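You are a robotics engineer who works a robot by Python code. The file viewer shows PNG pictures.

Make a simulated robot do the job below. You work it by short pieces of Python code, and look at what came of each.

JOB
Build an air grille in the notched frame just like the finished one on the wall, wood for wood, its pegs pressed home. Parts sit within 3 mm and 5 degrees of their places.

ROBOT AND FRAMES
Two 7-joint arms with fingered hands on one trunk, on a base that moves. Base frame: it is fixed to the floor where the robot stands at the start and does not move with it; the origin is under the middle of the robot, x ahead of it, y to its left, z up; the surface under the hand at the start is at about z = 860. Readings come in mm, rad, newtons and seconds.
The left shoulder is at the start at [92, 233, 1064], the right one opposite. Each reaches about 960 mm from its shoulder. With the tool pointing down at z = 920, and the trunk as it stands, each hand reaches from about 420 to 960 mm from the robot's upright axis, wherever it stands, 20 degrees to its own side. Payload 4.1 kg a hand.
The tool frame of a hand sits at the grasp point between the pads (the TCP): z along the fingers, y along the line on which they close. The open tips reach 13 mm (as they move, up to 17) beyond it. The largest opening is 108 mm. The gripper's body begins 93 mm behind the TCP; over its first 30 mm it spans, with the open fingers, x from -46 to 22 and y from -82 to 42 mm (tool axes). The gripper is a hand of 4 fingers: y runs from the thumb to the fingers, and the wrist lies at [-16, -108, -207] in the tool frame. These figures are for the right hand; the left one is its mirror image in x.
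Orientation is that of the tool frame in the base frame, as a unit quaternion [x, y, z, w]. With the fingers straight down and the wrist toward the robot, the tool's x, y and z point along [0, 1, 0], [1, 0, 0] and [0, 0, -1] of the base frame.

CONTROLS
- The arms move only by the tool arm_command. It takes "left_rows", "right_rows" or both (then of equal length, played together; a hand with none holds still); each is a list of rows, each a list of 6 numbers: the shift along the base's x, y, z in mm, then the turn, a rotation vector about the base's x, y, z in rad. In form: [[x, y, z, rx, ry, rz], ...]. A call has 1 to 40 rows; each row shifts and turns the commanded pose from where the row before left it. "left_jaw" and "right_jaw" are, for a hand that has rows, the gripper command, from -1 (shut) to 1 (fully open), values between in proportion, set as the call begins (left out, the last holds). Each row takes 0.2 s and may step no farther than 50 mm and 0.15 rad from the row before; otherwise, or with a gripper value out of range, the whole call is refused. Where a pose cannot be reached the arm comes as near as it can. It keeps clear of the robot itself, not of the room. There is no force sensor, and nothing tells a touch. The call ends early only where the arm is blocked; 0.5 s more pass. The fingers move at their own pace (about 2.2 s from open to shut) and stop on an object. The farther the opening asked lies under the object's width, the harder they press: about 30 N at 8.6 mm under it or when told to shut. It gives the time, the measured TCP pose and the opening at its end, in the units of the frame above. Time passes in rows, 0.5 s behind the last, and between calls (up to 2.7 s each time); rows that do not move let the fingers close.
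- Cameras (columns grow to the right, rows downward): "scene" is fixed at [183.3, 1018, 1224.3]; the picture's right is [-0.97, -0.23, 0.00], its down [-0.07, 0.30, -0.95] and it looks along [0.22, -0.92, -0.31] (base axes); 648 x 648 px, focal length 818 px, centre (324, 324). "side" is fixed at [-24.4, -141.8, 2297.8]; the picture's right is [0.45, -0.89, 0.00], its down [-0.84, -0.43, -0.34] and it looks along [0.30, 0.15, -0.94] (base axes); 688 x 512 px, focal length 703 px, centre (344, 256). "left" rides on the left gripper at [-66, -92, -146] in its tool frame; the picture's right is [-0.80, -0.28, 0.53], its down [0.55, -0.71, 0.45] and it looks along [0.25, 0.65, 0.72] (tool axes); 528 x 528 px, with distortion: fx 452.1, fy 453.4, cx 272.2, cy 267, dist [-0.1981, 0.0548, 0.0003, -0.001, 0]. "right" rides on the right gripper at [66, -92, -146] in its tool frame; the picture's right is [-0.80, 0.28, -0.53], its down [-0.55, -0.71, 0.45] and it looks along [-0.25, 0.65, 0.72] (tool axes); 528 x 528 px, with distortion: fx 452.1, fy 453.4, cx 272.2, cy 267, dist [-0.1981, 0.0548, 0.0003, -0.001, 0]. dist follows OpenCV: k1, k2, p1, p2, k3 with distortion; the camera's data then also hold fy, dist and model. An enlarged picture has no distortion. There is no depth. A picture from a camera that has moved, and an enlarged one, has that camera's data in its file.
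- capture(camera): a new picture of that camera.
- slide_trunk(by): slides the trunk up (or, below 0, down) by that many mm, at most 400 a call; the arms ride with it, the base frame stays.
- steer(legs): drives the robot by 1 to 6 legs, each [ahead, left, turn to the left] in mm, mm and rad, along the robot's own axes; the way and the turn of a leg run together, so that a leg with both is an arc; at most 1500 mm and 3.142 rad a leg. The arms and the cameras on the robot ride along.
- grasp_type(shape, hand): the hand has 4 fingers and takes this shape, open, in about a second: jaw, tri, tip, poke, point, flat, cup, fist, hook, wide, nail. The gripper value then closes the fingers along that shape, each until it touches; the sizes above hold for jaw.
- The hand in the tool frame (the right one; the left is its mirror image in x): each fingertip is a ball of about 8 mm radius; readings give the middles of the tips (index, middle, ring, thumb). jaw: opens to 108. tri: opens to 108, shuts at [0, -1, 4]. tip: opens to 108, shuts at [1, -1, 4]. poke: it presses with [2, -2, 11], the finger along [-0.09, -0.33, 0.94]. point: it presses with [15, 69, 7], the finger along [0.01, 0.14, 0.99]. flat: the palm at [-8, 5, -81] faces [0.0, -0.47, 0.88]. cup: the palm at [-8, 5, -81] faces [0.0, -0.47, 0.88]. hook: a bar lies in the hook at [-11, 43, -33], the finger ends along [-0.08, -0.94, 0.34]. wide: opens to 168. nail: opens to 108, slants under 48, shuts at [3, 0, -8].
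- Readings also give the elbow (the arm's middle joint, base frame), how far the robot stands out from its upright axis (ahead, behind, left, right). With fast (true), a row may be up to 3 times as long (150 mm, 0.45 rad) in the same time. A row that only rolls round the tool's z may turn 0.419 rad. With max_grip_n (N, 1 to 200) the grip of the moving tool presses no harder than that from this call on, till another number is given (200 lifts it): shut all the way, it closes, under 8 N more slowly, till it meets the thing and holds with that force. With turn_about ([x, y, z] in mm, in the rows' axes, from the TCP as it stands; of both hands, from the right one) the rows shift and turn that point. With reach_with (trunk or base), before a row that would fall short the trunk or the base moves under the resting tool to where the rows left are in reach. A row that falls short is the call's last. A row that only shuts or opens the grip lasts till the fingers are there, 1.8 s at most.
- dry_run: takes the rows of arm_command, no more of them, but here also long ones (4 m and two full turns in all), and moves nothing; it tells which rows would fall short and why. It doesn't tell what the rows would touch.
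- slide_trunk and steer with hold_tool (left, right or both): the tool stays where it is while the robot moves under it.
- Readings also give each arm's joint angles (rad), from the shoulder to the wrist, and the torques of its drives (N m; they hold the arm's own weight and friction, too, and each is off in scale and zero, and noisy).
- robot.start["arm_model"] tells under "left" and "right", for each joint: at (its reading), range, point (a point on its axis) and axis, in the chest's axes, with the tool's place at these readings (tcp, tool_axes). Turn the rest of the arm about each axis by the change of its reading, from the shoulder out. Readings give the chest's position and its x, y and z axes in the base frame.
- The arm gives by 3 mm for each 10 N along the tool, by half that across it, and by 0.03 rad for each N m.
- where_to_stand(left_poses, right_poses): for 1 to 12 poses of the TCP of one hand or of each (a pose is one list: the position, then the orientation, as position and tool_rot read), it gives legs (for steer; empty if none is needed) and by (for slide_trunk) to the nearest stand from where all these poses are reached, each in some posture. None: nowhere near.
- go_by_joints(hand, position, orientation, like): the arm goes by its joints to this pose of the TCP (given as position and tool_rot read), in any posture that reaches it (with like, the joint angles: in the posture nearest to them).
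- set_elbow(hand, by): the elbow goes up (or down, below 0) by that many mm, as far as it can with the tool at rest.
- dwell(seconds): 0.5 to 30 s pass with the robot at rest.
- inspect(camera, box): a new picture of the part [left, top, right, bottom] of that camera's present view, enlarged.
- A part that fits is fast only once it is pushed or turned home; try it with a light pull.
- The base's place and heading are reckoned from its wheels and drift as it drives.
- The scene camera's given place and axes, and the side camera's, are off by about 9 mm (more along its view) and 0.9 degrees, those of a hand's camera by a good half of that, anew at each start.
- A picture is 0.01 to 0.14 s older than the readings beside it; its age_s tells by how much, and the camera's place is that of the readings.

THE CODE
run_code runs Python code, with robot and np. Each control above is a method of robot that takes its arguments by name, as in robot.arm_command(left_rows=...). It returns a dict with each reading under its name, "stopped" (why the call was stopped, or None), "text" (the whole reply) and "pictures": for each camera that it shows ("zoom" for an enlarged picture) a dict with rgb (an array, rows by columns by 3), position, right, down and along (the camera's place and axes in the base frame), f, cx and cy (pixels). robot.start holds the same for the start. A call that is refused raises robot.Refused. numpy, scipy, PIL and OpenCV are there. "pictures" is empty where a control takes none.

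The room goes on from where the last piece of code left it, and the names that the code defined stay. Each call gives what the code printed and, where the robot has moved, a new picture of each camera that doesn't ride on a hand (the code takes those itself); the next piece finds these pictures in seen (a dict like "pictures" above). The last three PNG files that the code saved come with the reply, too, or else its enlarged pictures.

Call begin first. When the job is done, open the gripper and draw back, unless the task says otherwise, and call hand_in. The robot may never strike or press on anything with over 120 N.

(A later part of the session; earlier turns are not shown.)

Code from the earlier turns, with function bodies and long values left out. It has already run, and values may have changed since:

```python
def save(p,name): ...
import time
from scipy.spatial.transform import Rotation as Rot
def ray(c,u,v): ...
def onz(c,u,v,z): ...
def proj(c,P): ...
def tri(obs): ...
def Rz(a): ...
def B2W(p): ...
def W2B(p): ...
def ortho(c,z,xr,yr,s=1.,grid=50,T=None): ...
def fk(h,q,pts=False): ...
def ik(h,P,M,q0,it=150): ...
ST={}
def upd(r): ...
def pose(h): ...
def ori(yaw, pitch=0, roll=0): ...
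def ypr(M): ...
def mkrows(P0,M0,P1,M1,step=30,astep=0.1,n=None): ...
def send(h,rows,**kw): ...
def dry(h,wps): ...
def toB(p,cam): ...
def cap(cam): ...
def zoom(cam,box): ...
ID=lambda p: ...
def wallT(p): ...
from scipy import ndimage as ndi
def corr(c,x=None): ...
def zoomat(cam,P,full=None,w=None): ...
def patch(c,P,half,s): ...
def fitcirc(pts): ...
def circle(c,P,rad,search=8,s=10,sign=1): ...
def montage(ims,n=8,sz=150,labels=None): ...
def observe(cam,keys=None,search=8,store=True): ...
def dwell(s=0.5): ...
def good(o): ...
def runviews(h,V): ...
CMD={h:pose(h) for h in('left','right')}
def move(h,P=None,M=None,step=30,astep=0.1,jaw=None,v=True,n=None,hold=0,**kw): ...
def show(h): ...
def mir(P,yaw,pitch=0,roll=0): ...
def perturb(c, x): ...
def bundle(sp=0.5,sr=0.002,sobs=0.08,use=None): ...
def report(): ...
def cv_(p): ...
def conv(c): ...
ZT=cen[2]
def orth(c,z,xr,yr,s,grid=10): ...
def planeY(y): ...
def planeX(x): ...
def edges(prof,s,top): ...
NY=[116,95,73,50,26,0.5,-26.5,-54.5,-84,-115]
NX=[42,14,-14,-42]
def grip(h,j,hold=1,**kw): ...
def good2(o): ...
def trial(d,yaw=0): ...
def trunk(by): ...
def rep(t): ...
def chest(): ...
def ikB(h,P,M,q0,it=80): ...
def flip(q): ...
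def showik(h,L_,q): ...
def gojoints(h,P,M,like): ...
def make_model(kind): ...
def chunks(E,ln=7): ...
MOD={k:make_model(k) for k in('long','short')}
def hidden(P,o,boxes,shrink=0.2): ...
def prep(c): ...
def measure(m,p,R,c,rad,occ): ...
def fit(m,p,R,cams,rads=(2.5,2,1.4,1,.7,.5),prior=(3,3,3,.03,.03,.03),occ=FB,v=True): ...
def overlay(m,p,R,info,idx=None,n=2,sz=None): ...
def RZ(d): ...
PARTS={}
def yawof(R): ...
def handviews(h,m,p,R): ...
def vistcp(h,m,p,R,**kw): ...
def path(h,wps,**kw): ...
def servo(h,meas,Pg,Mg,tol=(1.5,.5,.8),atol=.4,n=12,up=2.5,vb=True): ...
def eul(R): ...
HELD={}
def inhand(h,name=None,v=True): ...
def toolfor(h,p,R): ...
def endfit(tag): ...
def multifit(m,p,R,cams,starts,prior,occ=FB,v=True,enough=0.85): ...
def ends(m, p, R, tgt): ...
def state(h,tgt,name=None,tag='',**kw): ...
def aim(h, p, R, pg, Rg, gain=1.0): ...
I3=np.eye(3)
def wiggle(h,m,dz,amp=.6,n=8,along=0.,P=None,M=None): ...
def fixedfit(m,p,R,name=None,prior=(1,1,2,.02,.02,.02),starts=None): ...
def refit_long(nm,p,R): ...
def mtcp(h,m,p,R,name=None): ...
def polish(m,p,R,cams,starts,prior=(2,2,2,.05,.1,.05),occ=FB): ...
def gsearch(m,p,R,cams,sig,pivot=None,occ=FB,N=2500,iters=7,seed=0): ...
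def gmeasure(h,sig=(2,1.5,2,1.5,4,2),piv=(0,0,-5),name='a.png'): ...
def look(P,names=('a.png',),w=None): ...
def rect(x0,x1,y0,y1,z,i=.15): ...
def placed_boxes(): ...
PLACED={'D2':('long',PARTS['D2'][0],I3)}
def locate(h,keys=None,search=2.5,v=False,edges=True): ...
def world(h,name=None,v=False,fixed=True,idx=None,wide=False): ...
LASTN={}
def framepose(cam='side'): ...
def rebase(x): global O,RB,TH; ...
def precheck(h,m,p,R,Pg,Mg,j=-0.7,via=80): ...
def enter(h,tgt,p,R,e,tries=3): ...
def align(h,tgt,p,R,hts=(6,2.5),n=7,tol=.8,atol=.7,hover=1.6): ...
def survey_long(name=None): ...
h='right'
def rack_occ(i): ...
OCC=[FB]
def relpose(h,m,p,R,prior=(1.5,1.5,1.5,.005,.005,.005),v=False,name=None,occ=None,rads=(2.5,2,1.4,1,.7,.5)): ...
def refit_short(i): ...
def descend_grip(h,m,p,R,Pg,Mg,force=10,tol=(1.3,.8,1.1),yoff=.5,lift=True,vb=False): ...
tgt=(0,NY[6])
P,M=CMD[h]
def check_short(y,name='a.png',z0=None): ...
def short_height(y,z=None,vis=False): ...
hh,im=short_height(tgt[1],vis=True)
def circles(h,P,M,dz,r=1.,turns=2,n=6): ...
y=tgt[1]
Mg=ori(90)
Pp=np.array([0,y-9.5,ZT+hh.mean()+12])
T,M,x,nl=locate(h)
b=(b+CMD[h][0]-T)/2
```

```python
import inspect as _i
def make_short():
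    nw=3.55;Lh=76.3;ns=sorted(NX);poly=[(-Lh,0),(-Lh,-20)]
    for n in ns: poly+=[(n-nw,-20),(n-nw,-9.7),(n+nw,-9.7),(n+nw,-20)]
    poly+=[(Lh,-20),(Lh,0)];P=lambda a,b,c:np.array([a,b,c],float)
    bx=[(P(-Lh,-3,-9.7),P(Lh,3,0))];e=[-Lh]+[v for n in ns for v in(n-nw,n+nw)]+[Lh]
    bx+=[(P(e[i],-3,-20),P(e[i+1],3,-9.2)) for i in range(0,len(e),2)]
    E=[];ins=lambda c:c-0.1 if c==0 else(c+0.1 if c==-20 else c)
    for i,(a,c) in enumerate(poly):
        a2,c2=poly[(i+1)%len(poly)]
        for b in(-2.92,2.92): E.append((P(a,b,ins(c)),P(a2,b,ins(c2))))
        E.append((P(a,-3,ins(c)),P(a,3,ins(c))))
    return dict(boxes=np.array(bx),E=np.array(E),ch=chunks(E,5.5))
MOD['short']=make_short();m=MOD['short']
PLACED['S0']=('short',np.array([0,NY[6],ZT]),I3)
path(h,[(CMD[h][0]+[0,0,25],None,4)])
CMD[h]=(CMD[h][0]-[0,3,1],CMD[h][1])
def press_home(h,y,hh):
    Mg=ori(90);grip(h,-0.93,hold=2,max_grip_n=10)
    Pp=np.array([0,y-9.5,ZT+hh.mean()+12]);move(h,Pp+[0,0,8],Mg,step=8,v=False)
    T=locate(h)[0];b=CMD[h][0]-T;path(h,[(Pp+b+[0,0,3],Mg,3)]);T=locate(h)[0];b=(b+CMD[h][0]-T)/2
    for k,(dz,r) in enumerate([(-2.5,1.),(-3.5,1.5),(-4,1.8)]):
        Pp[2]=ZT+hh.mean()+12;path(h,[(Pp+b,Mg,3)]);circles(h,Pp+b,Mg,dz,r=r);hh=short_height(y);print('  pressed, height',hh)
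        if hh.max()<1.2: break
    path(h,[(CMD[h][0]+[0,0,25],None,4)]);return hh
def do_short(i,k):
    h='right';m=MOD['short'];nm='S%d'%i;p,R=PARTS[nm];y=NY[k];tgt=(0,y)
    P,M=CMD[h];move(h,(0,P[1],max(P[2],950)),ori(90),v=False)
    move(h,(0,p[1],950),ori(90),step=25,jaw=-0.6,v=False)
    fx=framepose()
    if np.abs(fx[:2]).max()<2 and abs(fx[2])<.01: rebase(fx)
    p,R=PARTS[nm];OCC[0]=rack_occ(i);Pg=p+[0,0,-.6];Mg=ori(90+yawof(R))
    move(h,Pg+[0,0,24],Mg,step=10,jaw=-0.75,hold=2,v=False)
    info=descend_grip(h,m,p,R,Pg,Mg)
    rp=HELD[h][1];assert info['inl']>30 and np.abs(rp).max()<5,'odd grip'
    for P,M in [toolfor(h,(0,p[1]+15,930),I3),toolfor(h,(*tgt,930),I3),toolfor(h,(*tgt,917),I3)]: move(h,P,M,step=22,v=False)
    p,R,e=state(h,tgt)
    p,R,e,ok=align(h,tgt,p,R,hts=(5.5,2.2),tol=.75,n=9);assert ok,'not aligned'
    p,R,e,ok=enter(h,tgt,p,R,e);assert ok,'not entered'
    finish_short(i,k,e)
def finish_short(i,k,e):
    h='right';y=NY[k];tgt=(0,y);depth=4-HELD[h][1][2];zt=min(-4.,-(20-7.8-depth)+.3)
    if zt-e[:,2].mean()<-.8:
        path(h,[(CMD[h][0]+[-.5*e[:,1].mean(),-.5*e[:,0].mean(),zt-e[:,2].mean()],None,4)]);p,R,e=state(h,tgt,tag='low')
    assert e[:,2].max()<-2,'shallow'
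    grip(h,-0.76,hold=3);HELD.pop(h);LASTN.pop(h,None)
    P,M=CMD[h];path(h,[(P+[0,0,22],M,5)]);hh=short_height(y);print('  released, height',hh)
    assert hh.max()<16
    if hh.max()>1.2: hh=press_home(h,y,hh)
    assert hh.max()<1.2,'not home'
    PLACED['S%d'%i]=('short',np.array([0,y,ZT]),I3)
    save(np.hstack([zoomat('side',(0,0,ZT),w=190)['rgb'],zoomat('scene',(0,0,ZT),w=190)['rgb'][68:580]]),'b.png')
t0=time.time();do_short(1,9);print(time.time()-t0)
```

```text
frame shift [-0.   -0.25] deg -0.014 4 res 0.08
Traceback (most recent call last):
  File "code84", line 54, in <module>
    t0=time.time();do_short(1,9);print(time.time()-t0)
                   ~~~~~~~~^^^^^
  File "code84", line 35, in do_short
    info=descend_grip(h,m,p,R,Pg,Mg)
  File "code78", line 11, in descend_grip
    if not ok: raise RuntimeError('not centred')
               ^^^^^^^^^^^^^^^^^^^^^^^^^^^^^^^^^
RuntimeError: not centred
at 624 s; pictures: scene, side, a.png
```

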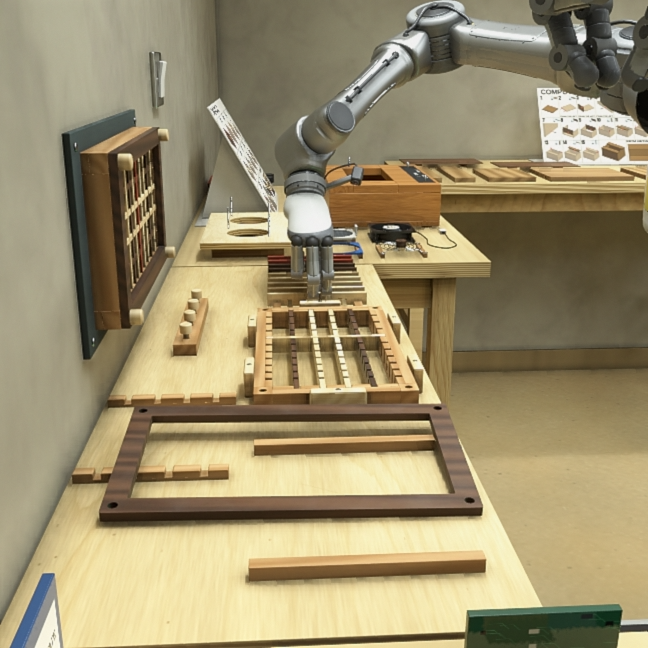

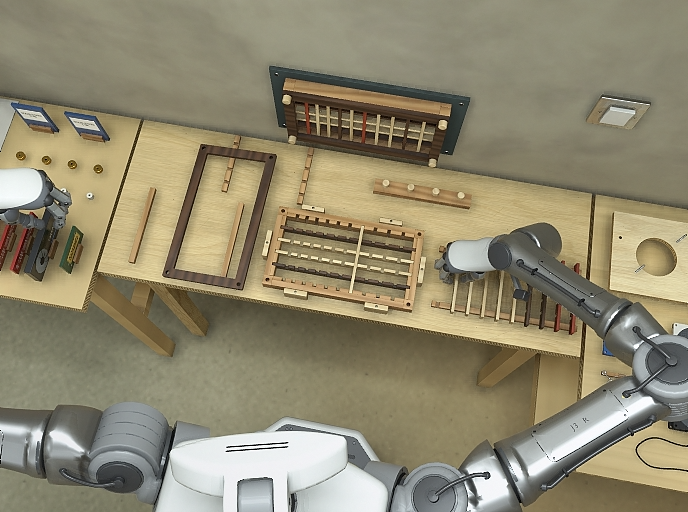

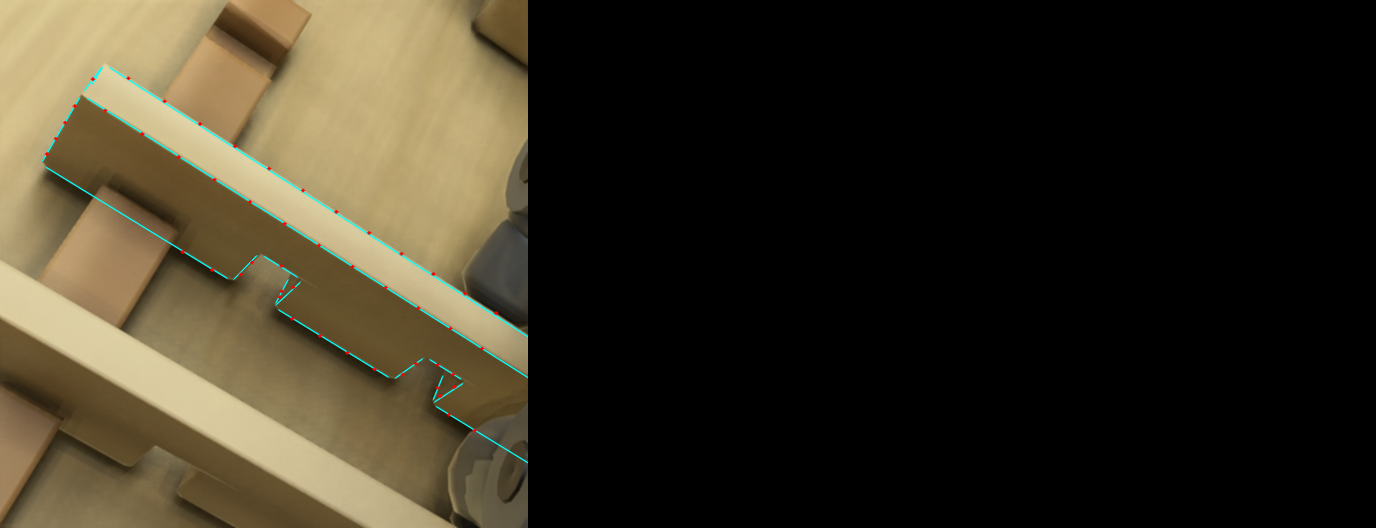

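```python
p,R=PARTS['S1'];Pg=p+[0,0,-.6];Mg=ori(90+yawof(R));f=mtcp(h,m,p,R,'a.png')
print(ST[h+'_fingertips'],ST[h+'_finger_gap']);show(h)
ok=servo(h,f,Pg+Mg@[0,.5,0],Mg,tol=(2.2,1.,1.2),atol=1.,vb=True,n=8);print(ok)
```

```text
[[9.4, 14.3, 3.4], [-9.5, 14.3, 4.4], [-27.0, -7.8, -59.8], [-0.3, -14.3, 2.9]] 12.4
right P [  -2.9 -242.2  884.2] err [-1.2 -2.5  0.4] ypr [90.06  0.05  0.34] gap 12.4 q [ 1.43  1.28 -1.68  1.94  2.19 -0.7  -1.03] elb [-232. -525. 1264.]
  servo err [ 1.42 -2.19 -0.48] deg [-0.19 -0.09  0.14]
  servo err [-0.28  2.91 -0.59] deg [-0.04  0.18 -0.26]
  servo err [-0.06  0.54  0.57] deg [ 0.06  0.05 -0.3 ]
True
at 628 s; pictures: scene, side, a.png
```

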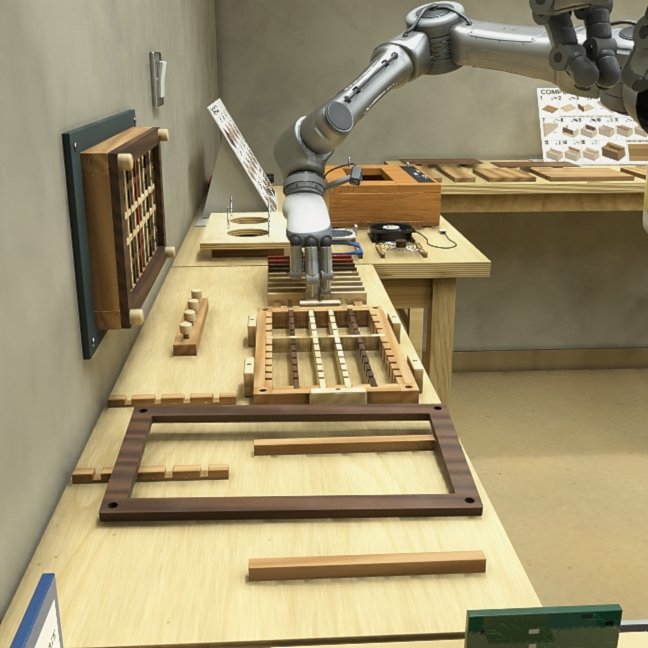

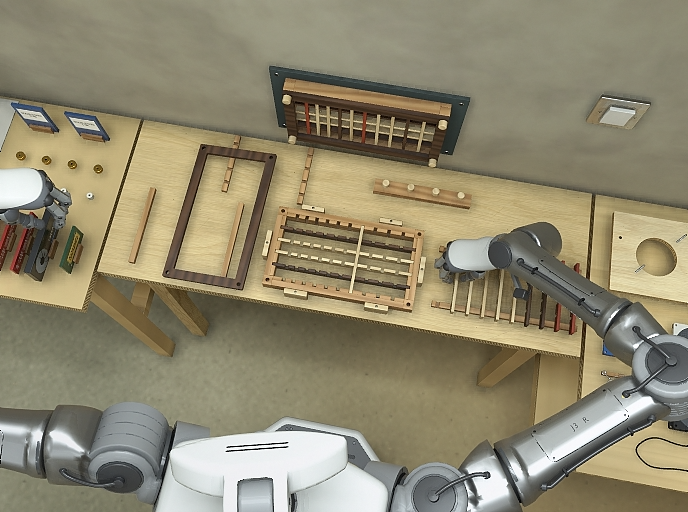

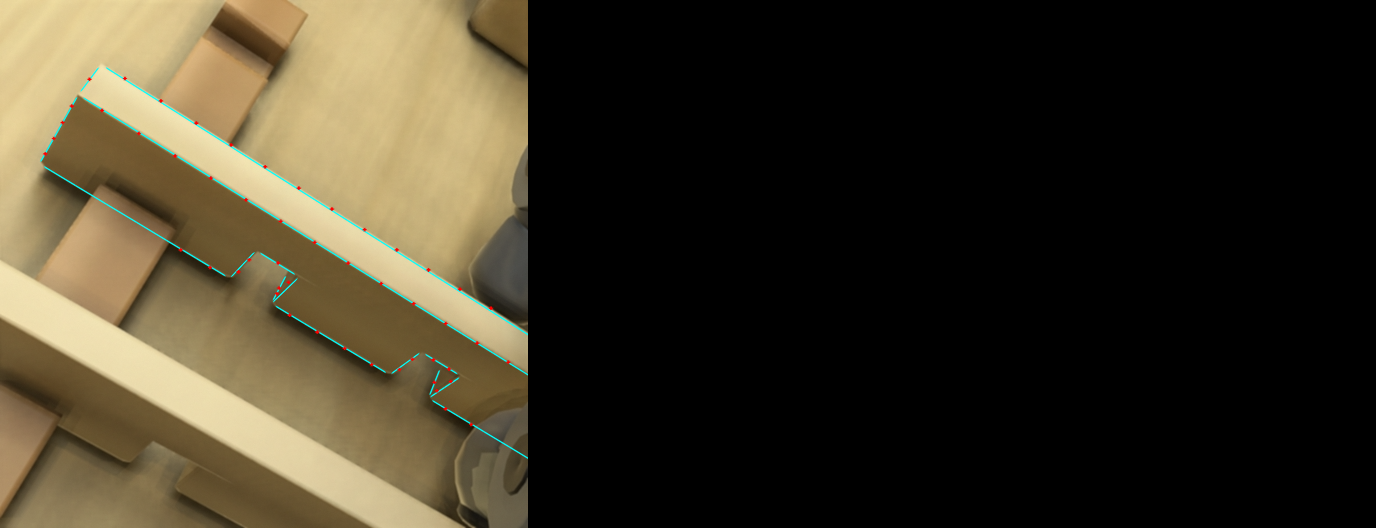

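```python
def servo(h,meas,Pg,Mg,tol=(1.5,.5,.8),atol=.4,n=12,up=2.5,vb=True):
    bs=[CMD[h][0].copy()];log=[]
    for i in range(n):
        T,M=meas();e=Mg.T@(T-Pg);w=Rot.from_matrix(M@Mg.T).as_rotvec();log.append(e)
        if vb: print('  servo err',e,'deg',np.degrees(w))
        if (np.abs(e)<np.array(tol)*(1+.04*i)).all() and abs(np.degrees(w[2]))<atol: return True
        if i==n-1: break
        bs.append(CMD[h][0]-(T-Pg));Pn=np.mean(bs,0);Mn=CMD[h][1]
        if abs(np.degrees(w[2]))>atol*.8: Mn=Rz(-.6*w[2])@Mn
        path(h,[(Pn+[0,0,up],Mn,2),(Pn+[0,0,up],Mn,1),(Pn,Mn,4)])
    print(np.array(log));return False
def close_lift(h,m,p,R,force=10):
    T,M=mtcp(h,m,p,R)();HELD[h]=(m,M.T@(p-T),M.T@R);LASTN.pop(h,None)
    grip(h,-1,hold=1,max_grip_n=6);grip(h,-1,hold=2,max_grip_n=force)
    P,M=CMD[h];path(h,[(P+[0,0,10],M,5),(P+[0,0,32],M,4)])
    info=inhand(h,'a.png');return info
def carry_insert(i,k):
    h='right';tgt=(0,NY[k]);p=PARTS['S%d'%i][0]
    for P,M in [toolfor(h,(0,p[1]+15,930),I3),toolfor(h,(*tgt,930),I3),toolfor(h,(*tgt,917),I3)]: move(h,P,M,step=22,v=False)
    p,R,e=state(h,tgt)
    p,R,e,ok=align(h,tgt,p,R,hts=(5.5,2.2),tol=.75,n=9);assert ok,'not aligned'
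    p,R,e,ok=enter(h,tgt,p,R,e);assert ok,'not entered'
    finish_short(i,k,e)
def do_short(i,k):
    h='right';m=MOD['short'];nm='S%d'%i;p,R=PARTS[nm]
    P,M=CMD[h];move(h,(0,P[1],max(P[2],950)),ori(90),v=False)
    move(h,(0,p[1],950),ori(90),step=25,jaw=-0.6,v=False)
    fx=framepose()
    if np.abs(fx[:2]).max()<2 and abs(fx[2])<.01: rebase(fx)
    p,R=PARTS[nm];OCC[0]=rack_occ(i);Pg=p+[0,0,-.6];Mg=ori(90+yawof(R))
    move(h,Pg+[0,0,24],Mg,step=10,jaw=-0.75,hold=2,v=False)
    info=descend_grip(h,m,p,R,Pg,Mg,tol=(2.2,1.,1.2))
    rp=HELD[h][1];assert info['inl']>30 and np.abs(rp).max()<5,'odd grip'
    carry_insert(i,k)
t0=time.time();close_lift(h,m,p,R);carry_insert(1,9);print(time.time()-t0)
```

```text
in hand [ 0.86 -0.56 -1.87] [ -1.02   0.96 -89.53] [53] 52 med 0.06 gap 1.5
 across [-2.3   0.82] along 1.55 height [10.51  7.72] deg [-0.57 -1.05 -1.18] inl 138/218 med 0.19 lm 7 cmd [   0.9 -114.4  915.2]
 across [-0.46 -0.72] along -0.17 height [6.66 6.25] deg [-0.19 -0.16  0.1 ] inl 140/210 med 0.17 lm 8 cmd [  -0.3 -113.9  911.6]
 across [-0.   -0.34] along 0.23 height [3.99 3.36] deg [-0.21 -0.24  0.13] inl 131/207 med 0.18 lm 8 cmd [  -0.1 -113.5  908.2]
enter across [-0.57 -0.6 ] along 0.13 height [-2.2  -1.43] deg [-0.46  0.29  0.01] inl 133/208 med 0.18 lm 8 cmd [  -0.2 -113.4  901.7]
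low across [-0.29 -0.5 ] along -0.21 height [-5.62 -6.23] deg [-0.84 -0.23  0.08] inl 130/186 med 0.17 lm 8 cmd [  -0.2 -113.1  898.3]
  released, height [8.2 8.3 0.2 0.2]
  pressed, height [8.2 8.3 8.2 0.2]
  pressed, height [8.2 8.3 8.2 0.2]
  pressed, height [8.2 8.3 8.2 0.2]
Traceback (most recent call last):
  File "code86", line 36, in <module>
    t0=time.time();close_lift(h,m,p,R);carry_insert(1,9);print(time.time()-t0)
                                       ~~~~~~~~~~~~^^^^^
  File "code86", line 24, in carry_insert
    finish_short(i,k,e)
    ~~~~~~~~~~~~^^^^^^^
  File "code84", line 51, in finish_short
    assert hh.max()<1.2,'not home'
           ^^^^^^^^^^^^
AssertionError: not home
at 661 s; pictures: scene, side, a.png
```

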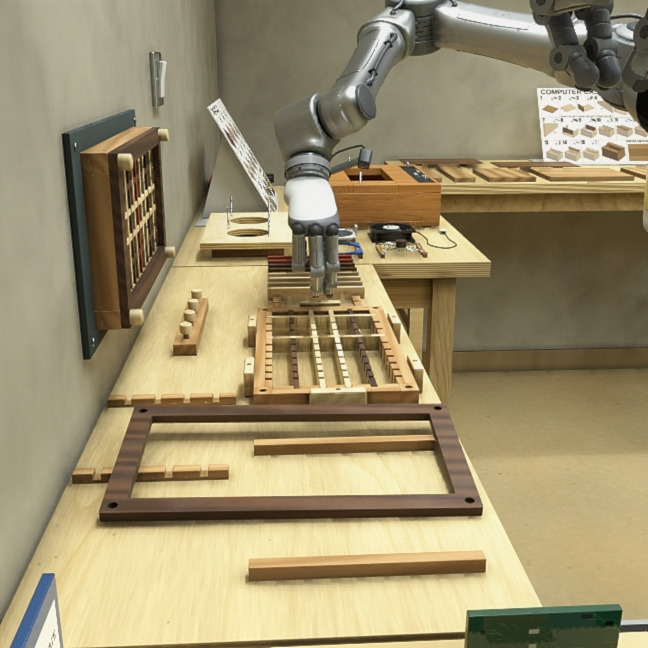

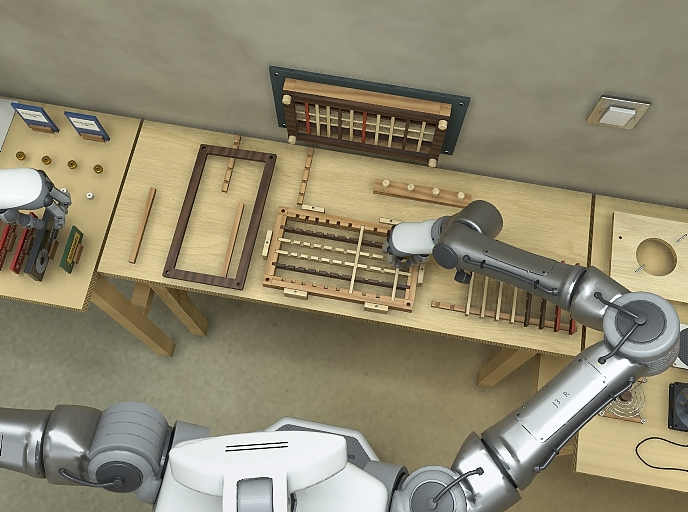

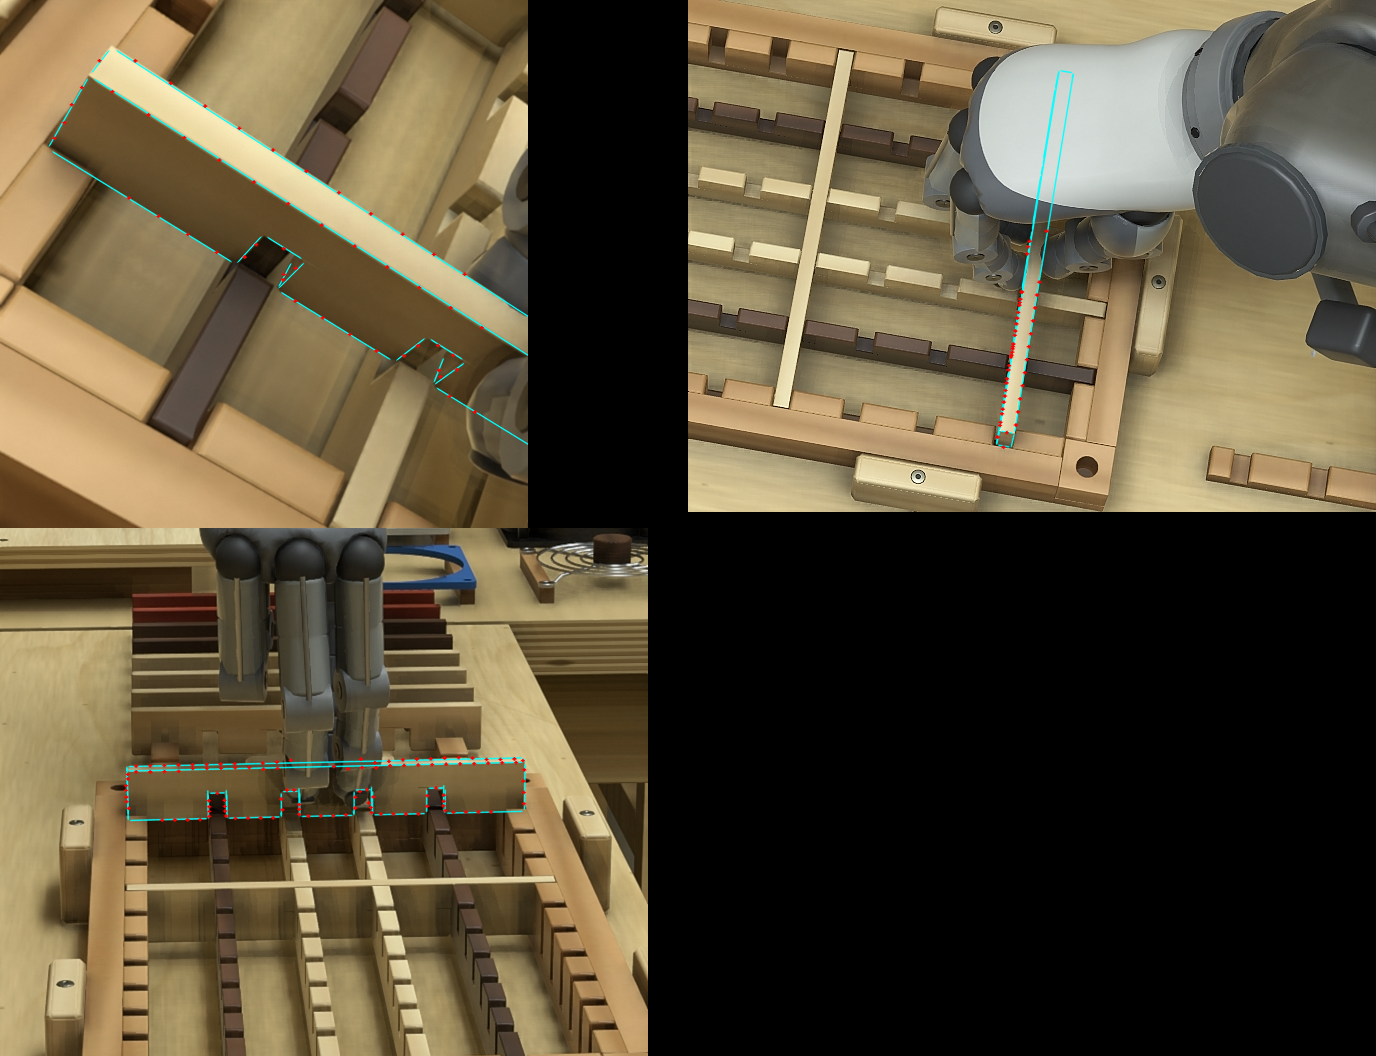

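```python
def short_height(y,z=None,vis=False):
    z=z or zoomat('scene',(0,y,ZT+5),w=175);s=10
    im=ortho(corr(z),0,(ZT-6,ZT+22),(-80,80),s,0,T=planeY(y));g=np.log(im.astype(float).mean(2)+10)
    th=6*(z['position'][2]-ZT)/(z['position'][1]-y);n=int(round(th*s/2));out=[];dbg=[]
    from scipy.signal import find_peaks
    for x0,x1 in((48,66),(20,36),(-36,-20),(-66,-48)):
        pr=g[:,int((80-x1)*s):int((80-x0)*s)].mean(1);gr=np.gradient(ndi.gaussian_filter1d(pr,2))*s
        sc=np.zeros(len(pr));sc[n:-n]=-gr[2*n:]
        pk,_=find_peaks(sc,height=.12,distance=10);hz=22-pk/s;ok=hz>-2.5
        out.append(hz[ok].min() if ok.any() else 99);dbg.append([(round(a,1),round(b,2)) for a,b in zip(hz,sc[pk])])
    return (np.array(out),im,dbg) if vis else np.array(out)
ims=[]
for y in(NY[9],NY[6]):
    hh,im,dbg=short_height(y,vis=True);print(hh,[[(float(a),float(b)) for a,b in d] for d in dbg]);ims.append(im)
save(np.vstack(ims),'a.png')
```

```text
[-0.2 -0.3  0.   0. ] [[(14.9, 0.31), (10.7, 0.19), (8.1, 0.68), (3.2, 0.22), (-0.2, 0.5)], [(19.0, 0.31), (17.5, 0.12), (8.1, 0.61), (6.4, 0.15), (3.2, 0.15), (-0.3, 0.43)], [(19.0, 0.25), (11.8, 0.15), (8.2, 1.47), (3.2, 0.31), (0.0, 0.88)], [(12.3, 0.13), (8.2, 1.58), (3.2, 0.33), (0.0, 1.02)]]
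[-0.2 -0.2 -0.1  0. ] [[(9.9, 0.36), (-0.2, 0.82)], [(10.0, 0.23), (-0.2, 0.87)], [(19.9, 0.2), (-0.1, 1.1)], [(20.0, 0.31), (0.0, 1.12)]]
at 661 s; pictures: a.png
```

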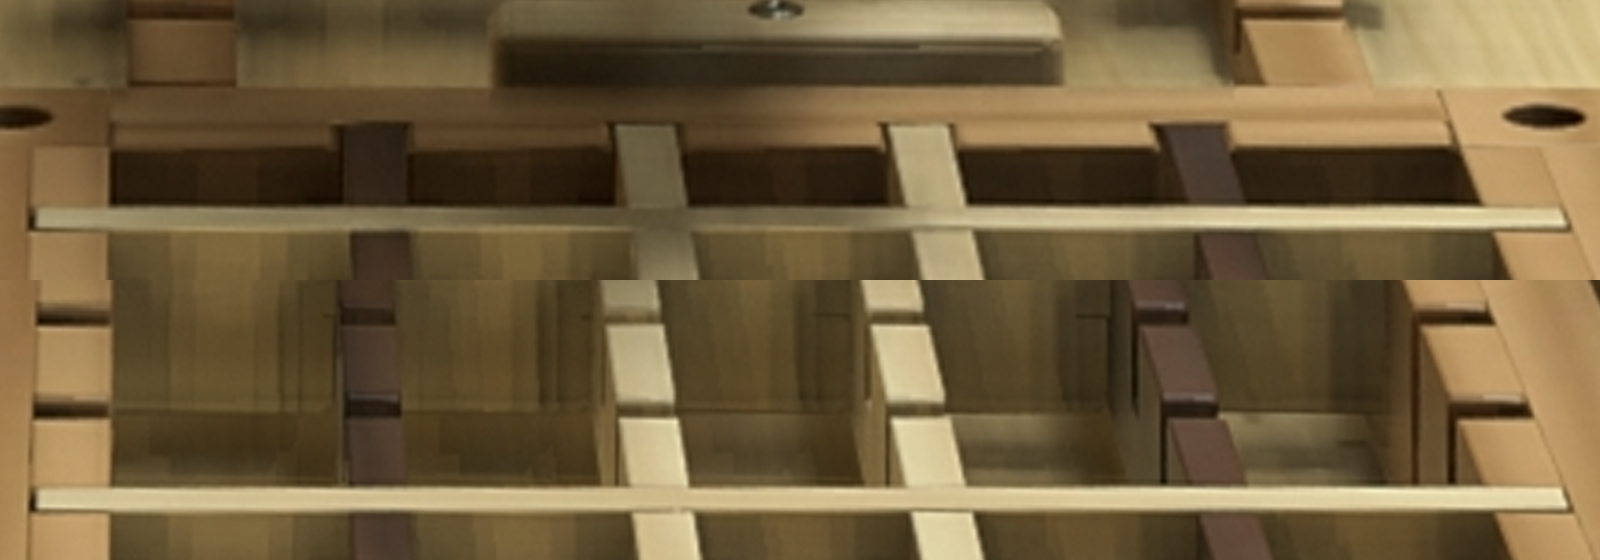

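```python
_sh=short_height
def short_height(y):
    hh,im,dbg=_sh(y,vis=True)
    return np.array([min([a for a,b in d if b>.25 and a>-2.5] or [99]) for d in dbg])
PLACED['S1']=('short',np.array([0,NY[9],ZT]),I3)
t0=time.time();do_short(2,7);print(time.time()-t0);do_short(3,4);print(time.time()-t0)
```

```text
frame shift [-0.06 -0.03] deg -0.016 4 res 0.07
  in hand [-1.02 -1.05 -0.13] [  0.1   -0.14 -91.03] [53] 50 med 0.04 gap 2.8
  tips [[9.8, 9.0, 3.9], [-10.6, 10.0, 4.3], [-26.7, -6.5, -71.5], [0.9, -9.3, 2.9]]
 across [-1.8   1.42] along 0.81 height [13.94 13.74] deg [ 0.75 -0.08 -1.22] inl 152/206 med 0.15 lm 4 cmd [ -1.  -53.5 916.9]
 across [-0.58 -1.96] along 0.69 height [7.44 3.02] deg [-1.43 -1.67  0.52] inl 137/211 med 0.18 lm 4 cmd [ -1.8 -53.1 908.5]
 across [ 3.43 -3.24] along -0.41 height [1.89 1.5 ] deg [-0.93 -0.15  2.51] inl 133/214 med 0.18 lm 4 cmd [ -2.  -52.4 906.2]
 across [ 2.59 -1.17] along -0.03 height [1.82 2.4 ] deg [-0.41  0.22  1.42] inl 142/217 med 0.16 lm 4 cmd [ -1.7 -52.6 906.2]
 across [ 1.56 -0.05] along 0.49 height [2.7  1.74] deg [-0.24 -0.36  0.61] inl 141/215 med 0.17 lm 4 cmd [ -1.7 -53.  905.9]
 across [-0.64 -0.86] along -0.06 height [0.29 0.34] deg [-0.11  0.02  0.08] inl 130/213 med 0.18 lm 4 cmd [ -1.9 -53.4 905.6]
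 across [0.26 0.06] along 0.69 height [1.94 1.44] deg [ 0.15 -0.19  0.08] inl 145/219 med 0.18 lm 4 cmd [ -1.9 -53.  906.2]
enter across [-0.4 -0.4] along 0.17 height [-3.25 -2.67] deg [0.39 0.22 0.  ] inl 142/200 med 0.12 lm 4 cmd [ -2.1 -53.1 901.8]
low across [-0.34 -0.43] along -0.20 height [-5.81 -5.61] deg [0.44 0.08 0.03] inl 141/195 med 0.14 lm 4 cmd [ -2.2 -52.9 898.4]
  released, height [-0.4 -0.4  0.   0. ]
230.43014693260193
frame shift [ 0. -0.] deg -0.000 4 res 0.07
  in hand [-0.65 -1.36 -0.01] [ -0.83   0.69 -89.97] [49] 45 med 0.03 gap 3.4
  tips [[8.4, 8.4, 3.8], [-8.7, 7.9, 4.0], [-26.9, -4.3, -71.3], [0.8, -8.6, 2.8]]
 across [-0.94 -1.4 ] along 1.82 height [14.77 10.39] deg [-2.91 -1.65  0.17] inl 161/219 med 0.14 lm 3 cmd [ -0.7  27.4 917. ]
 across [ 0.23 -0.58] along -0.36 height [4.5  6.07] deg [1.28 0.59 0.3 ] inl 156/225 med 0.15 lm 3 cmd [ -1.9  27.6 910.1]
 across [-0.16  0.37] along -0.43 height [1.47 2.61] deg [ 0.77  0.43 -0.2 ] inl 154/223 med 0.15 lm 3 cmd [ -1.8  28.1 907.6]
enter across [-0.6 -0.3] along -0.97 height [-5.6 -0.4] deg [-0.14  1.96 -0.11] inl 167/222 med 0.14 lm 3 cmd [ -1.7  28.1 902.7]
enter+ across [1.45 1.24] along -1.07 height [-5.56 -2.69] deg [0.75 1.08 0.08] inl 112/203 med 0.22 lm 3 cmd [ -1.7  28.1 901.7]
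low across [1.   0.94] along -1.77 height [-9.32 -4.91] deg [2.64 1.66 0.02] inl 116/194 med 0.18 lm 3 cmd [ -1.1  27.4 898.5]
  released, height [-0.4 -0.3 -0.1  0. ]
362.5030860900879
at 722 s; pictures: scene, side, a.png, b.png
```

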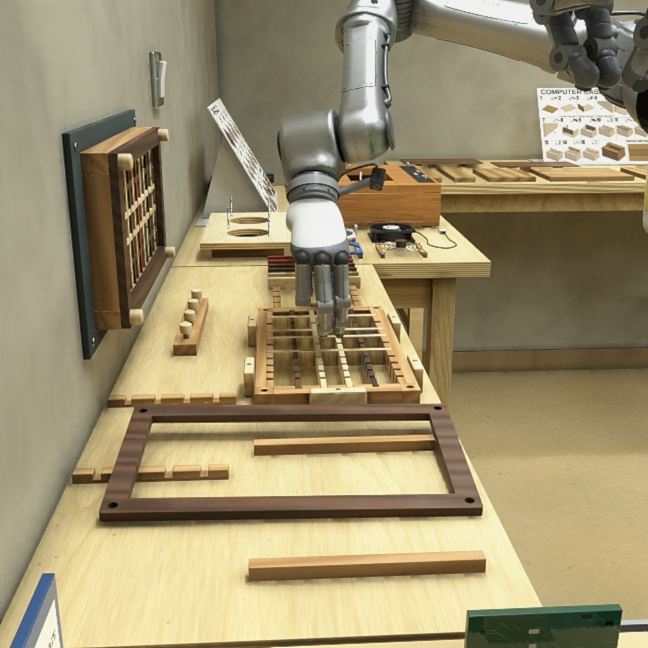

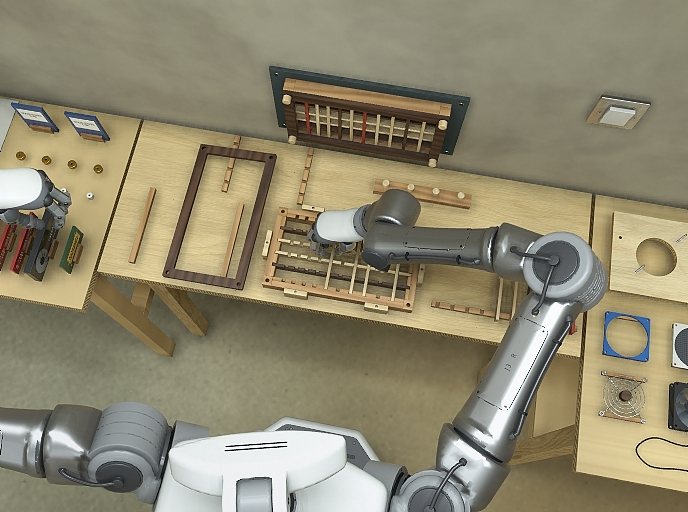

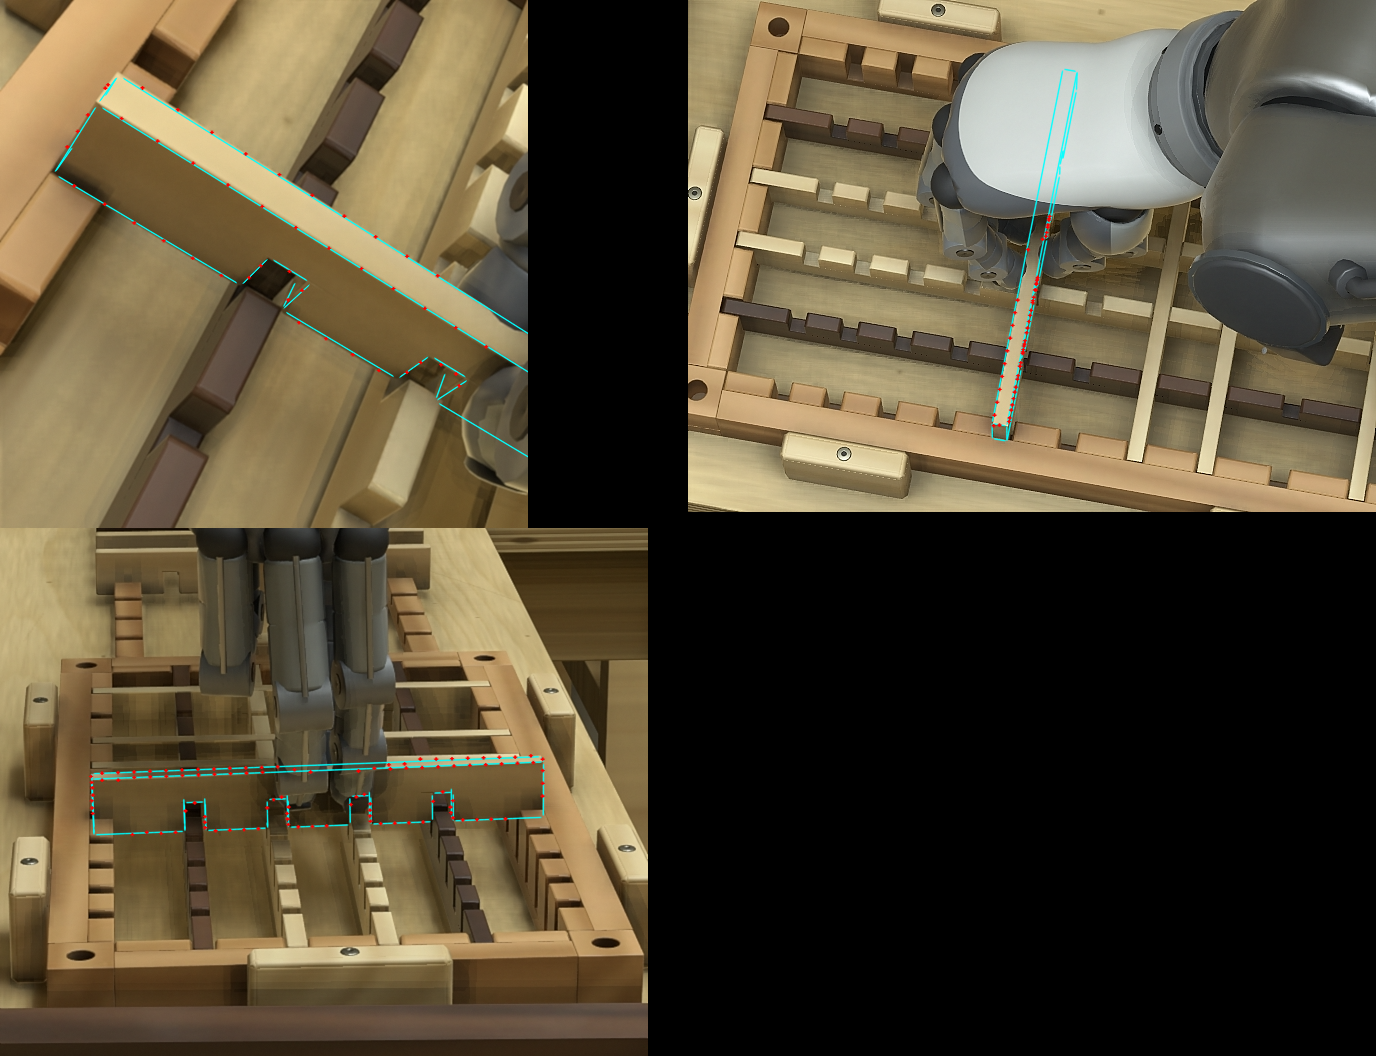

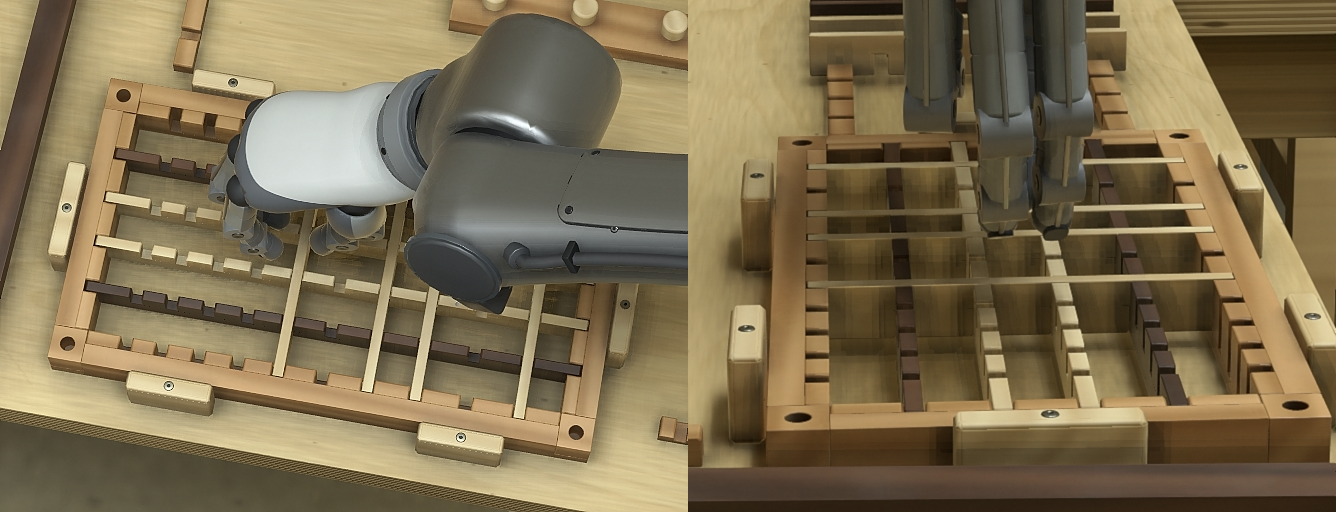

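```python
t0=time.time();do_short(4,2);print(time.time()-t0);do_short(5,1);print(time.time()-t0)
```

```text
frame shift [-1.25  0.11] deg 0.102 4 res 0.1
  in hand [-0.69 -0.74 -0.79] [  1.02   2.11 -91.  ] [53] 50 med 0.05 gap 0.6
  tips [[8.5, 8.7, 4.3], [-9.0, 8.8, 3.9], [-26.1, -5.9, -71.2], [0.6, -8.8, 4.6]]
 across [-3.95 -2.63] along -0.41 height [14.8   9.67] deg [-1.97 -1.93 -0.5 ] inl 164/211 med 0.14 lm 2 cmd [ -0.7  73.7 916.2]
 across [ 0.18 -0.75] along -0.47 height [4.94 5.59] deg [-0.2   0.25  0.35] inl 163/224 med 0.13 lm 3 cmd [  0.3  76.4 909.6]
 across [ 0.98 -1.27] along -2.05 height [1.56 4.39] deg [0.48 1.07 0.85] inl 165/231 med 0.15 lm 3 cmd [  0.7  76.5 907.1]
 across [ 1.19 -1.2 ] along -0.34 height [1.45 3.08] deg [0.31 0.61 0.9 ] inl 162/229 med 0.15 lm 3 cmd [  1.5  76.7 906.4]
 across [-0.06 -0.69] along -0.19 height [1.6  2.16] deg [-0.34  0.21  0.24] inl 163/218 med 0.15 lm 3 cmd [  1.6  76.7 906.1]
enter across [-0.32  0.28] along 0.63 height [-3.   -2.53] deg [ 0.1   0.18 -0.23] inl 147/210 med 0.16 lm 3 cmd [  1.7  76.8 901.5]
low across [0.46 0.06] along -0.22 height [-6.97 -5.27] deg [0.4  0.64 0.15] inl 143/199 med 0.15 lm 3 cmd [  1.4  76.8 896.6]
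  released, height [-0.5 -0.5 -0.3 -0.3]
140.3622703552246
frame shift [ 0.01 -0.02] deg 0.016 4 res 0.05
  in hand [-1.46 -2.35 -0.83] [  2.77   1.33 -91.  ] [52] 46 med 0.04 gap 3.0
  tips [[8.9, 8.5, 4.1], [-9.8, 8.1, 4.4], [-26.9, -4.1, -71.7], [0.7, -9.7, 2.7]]
 across [-2.21 -2.41] along -0.39 height [12.75 10.38] deg [-3.58 -0.89  0.08] inl 164/225 med 0.14 lm 2 cmd [ -1.5  97.3 916. ]
 across [0.41 0.34] along 0.87 height [6.68 6.66] deg [-0.89 -0.01  0.03] inl 169/229 med 0.15 lm 2 cmd [ -0.8  98.4 910.2]
 across [-2.33 -1.06] along 0.39 height [2.97 1.78] deg [-0.68 -0.45 -0.48] inl 173/223 med 0.14 lm 3 cmd [ -1.5  97.9 906.7]
 across [-0.35 -0.58] along 0.69 height [ 5.14 -0.12] deg [-1.65 -1.98  0.09] inl 153/212 med 0.14 lm 3 cmd [ -1.6  98.6 906.3]
 across [-0.1  -1.28] along -0.27 height [2.38 1.01] deg [-1.14 -0.51  0.44] inl 163/223 med 0.14 lm 3 cmd [ -1.6  98.6 906. ]
 across [ 1.09 -0.89] along -0.22 height [1.68 1.12] deg [ 1.84 -0.21  0.75] inl 164/222 med 0.15 lm 3 cmd [ -1.4  98.7 906. ]
 across [ 0.76 -1.79] along 0.88 height [2.37 1.19] deg [ 1.36 -0.45  0.96] inl 167/217 med 0.13 lm 3 cmd [ -1.2  99.  906. ]
 across [ 2.39 -1.21] along -0.38 height [1.38 3.73] deg [-1.43  0.89  1.36] inl 188/232 med 0.12 lm 3 cmd [ -1.6  99.5 905.9]
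 across [ 1.08 -0.03] along -0.32 height [0.78 3.51] deg [-1.    1.03  0.42] inl 187/229 med 0.13 lm 3 cmd [ -1.5  99.  905.4]
 across [-0.05 -1.22] along 0.49 height [1.31 1.94] deg [-0.01  0.24  0.44] inl 173/230 med 0.12 lm 3 cmd [ -1.5  98.6 905.2]
 across [0.39 0.44] along 0.73 height [0.92 1.82] deg [ 0.36  0.34 -0.02] inl 173/226 med 0.13 lm 3 cmd [ -1.7  98.9 905.1]
 across [-0.91 -0.79] along 0.05 height [1.27 2.27] deg [-0.68  0.38 -0.05] inl 173/227 med 0.13 lm 3 cmd [ -2.1  98.7 905.2]
Traceback (most recent call last):
  File "code89", line 2, in <module>
    t0=time.time();do_short(4,2);print(time.time()-t0);do_short(5,1);print(time.time()-t0)
                                                       ~~~~~~~~^^^^^
  File "code86", line 35, in do_short
    carry_insert(i,k)
    ~~~~~~~~~~~~^^^^^
  File "code86", line 22, in carry_insert
    p,R,e,ok=align(h,tgt,p,R,hts=(5.5,2.2),tol=.75,n=9);assert ok,'not aligned'
                                                               ^^
AssertionError: not aligned
at 795 s; pictures: scene, side, b.png, a.png
```

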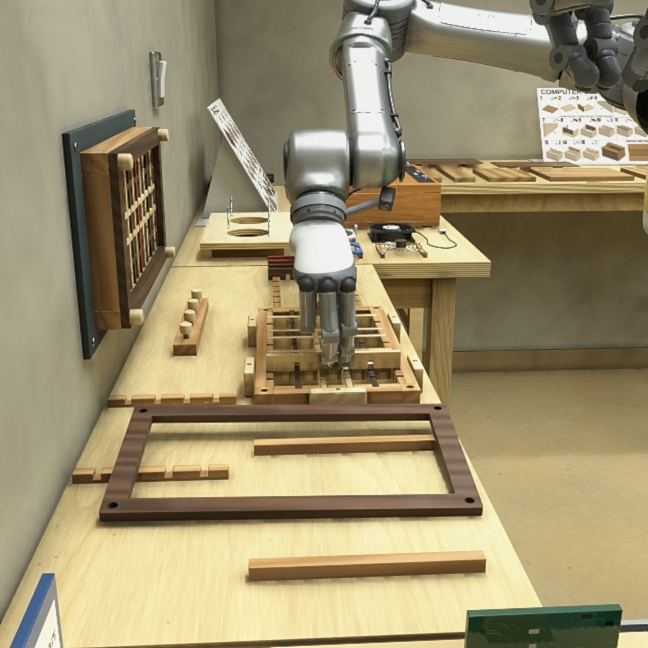

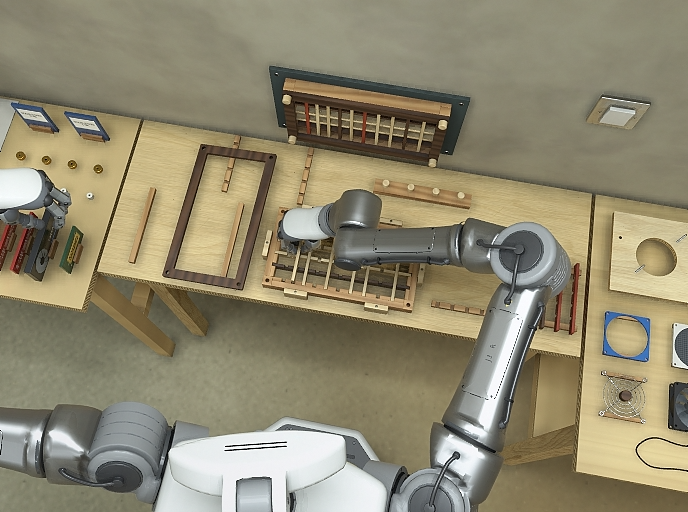

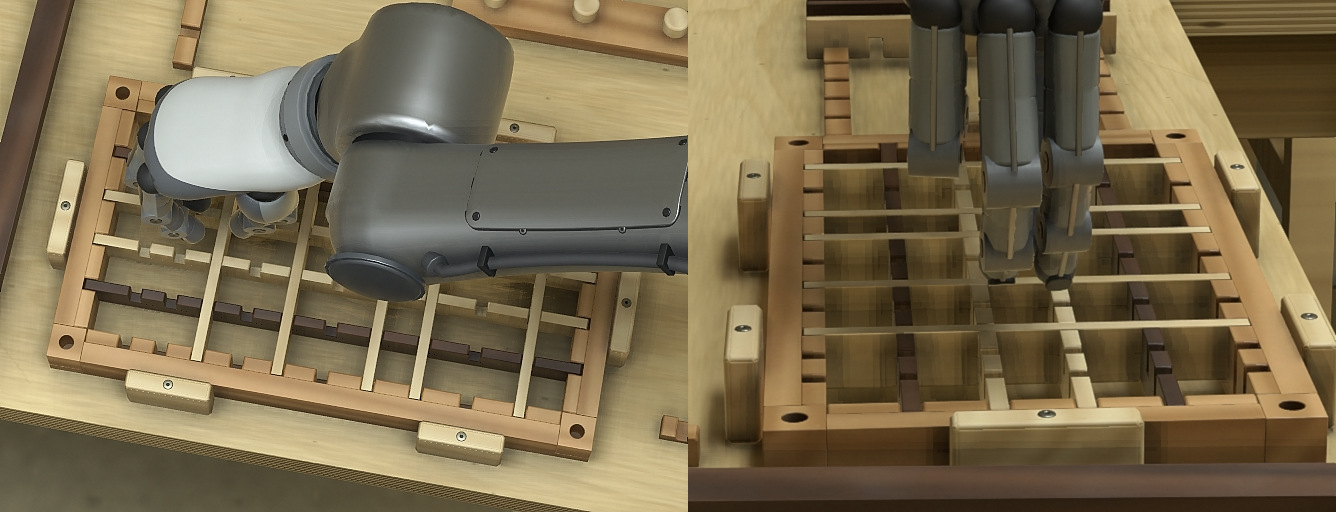

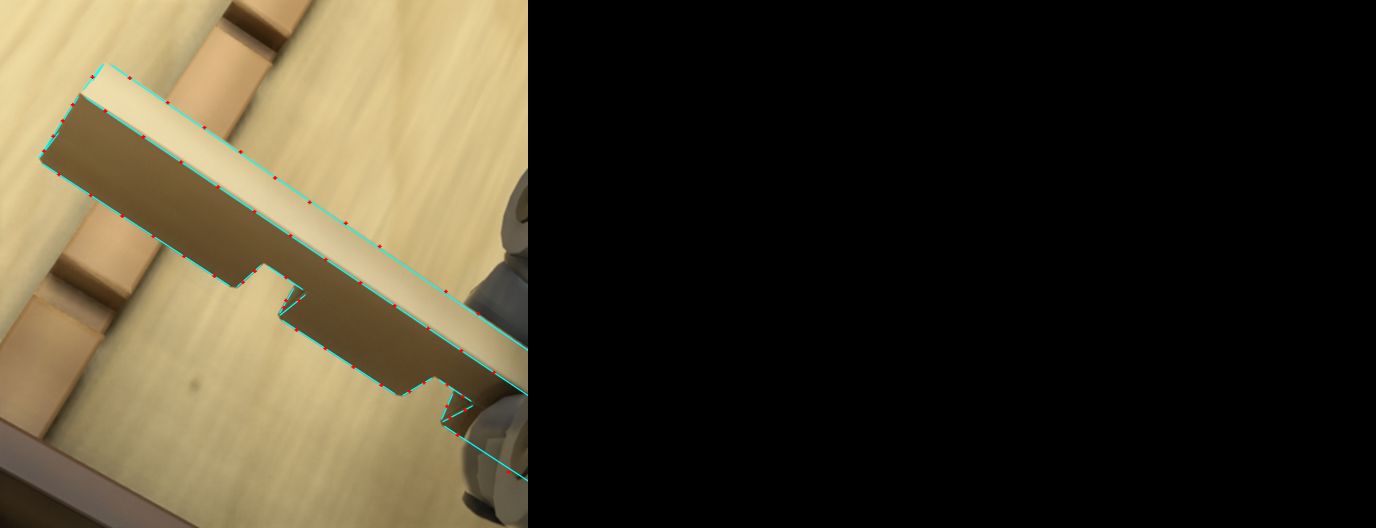

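```python
import inspect as _i
h='right';tgt=(0,NY[1])
show(h)
```

```text
right P [ -3.   95.  906.3] err [-0.9 -3.8  1.1] ypr [88.59  0.4  -2.95] gap 4.6 q [ 1.7   0.63 -1.83  1.91  1.63 -0.32 -0.01] elb [ -97. -305. 1283.]
at 795 s; pictures: none, as the robot has not moved
```

```python
p,R,e=state(h,tgt)
p,R,e,ok=enter(h,tgt,p,R,e);print(ok)
if ok: finish_short(5,1,e)
```

```text
across [-0.89 -0.79] along 0.06 height [1.27 2.29] deg [-0.66  0.38 -0.04] inl 183/229 med 0.13 lm 3 cmd [ -2.1  98.7 905.2]
enter across [-1.21  0.52] along 0.19 height [-0.41 -5.77] deg [ 1.04 -2.02 -0.65] inl 145/194 med 0.15 lm 3 cmd [ -2.2  99.  900.7]
enter+ across [-0.53 -0.55] along 0.16 height [-5.24 -3.28] deg [0.06 0.74 0.01] inl 159/208 med 0.14 lm 3 cmd [ -2.2  99.  899.7]
True
low across [-0.53  0.41] along 0.48 height [-4.61 -5.52] deg [-1.03 -0.34 -0.36] inl 149/199 med 0.16 lm 3 cmd [ -2.3  99.3 898. ]
  released, height [-0.4 -0.4 -0.1  0. ]
at 804 s; pictures: scene, side, a.png, b.png
```

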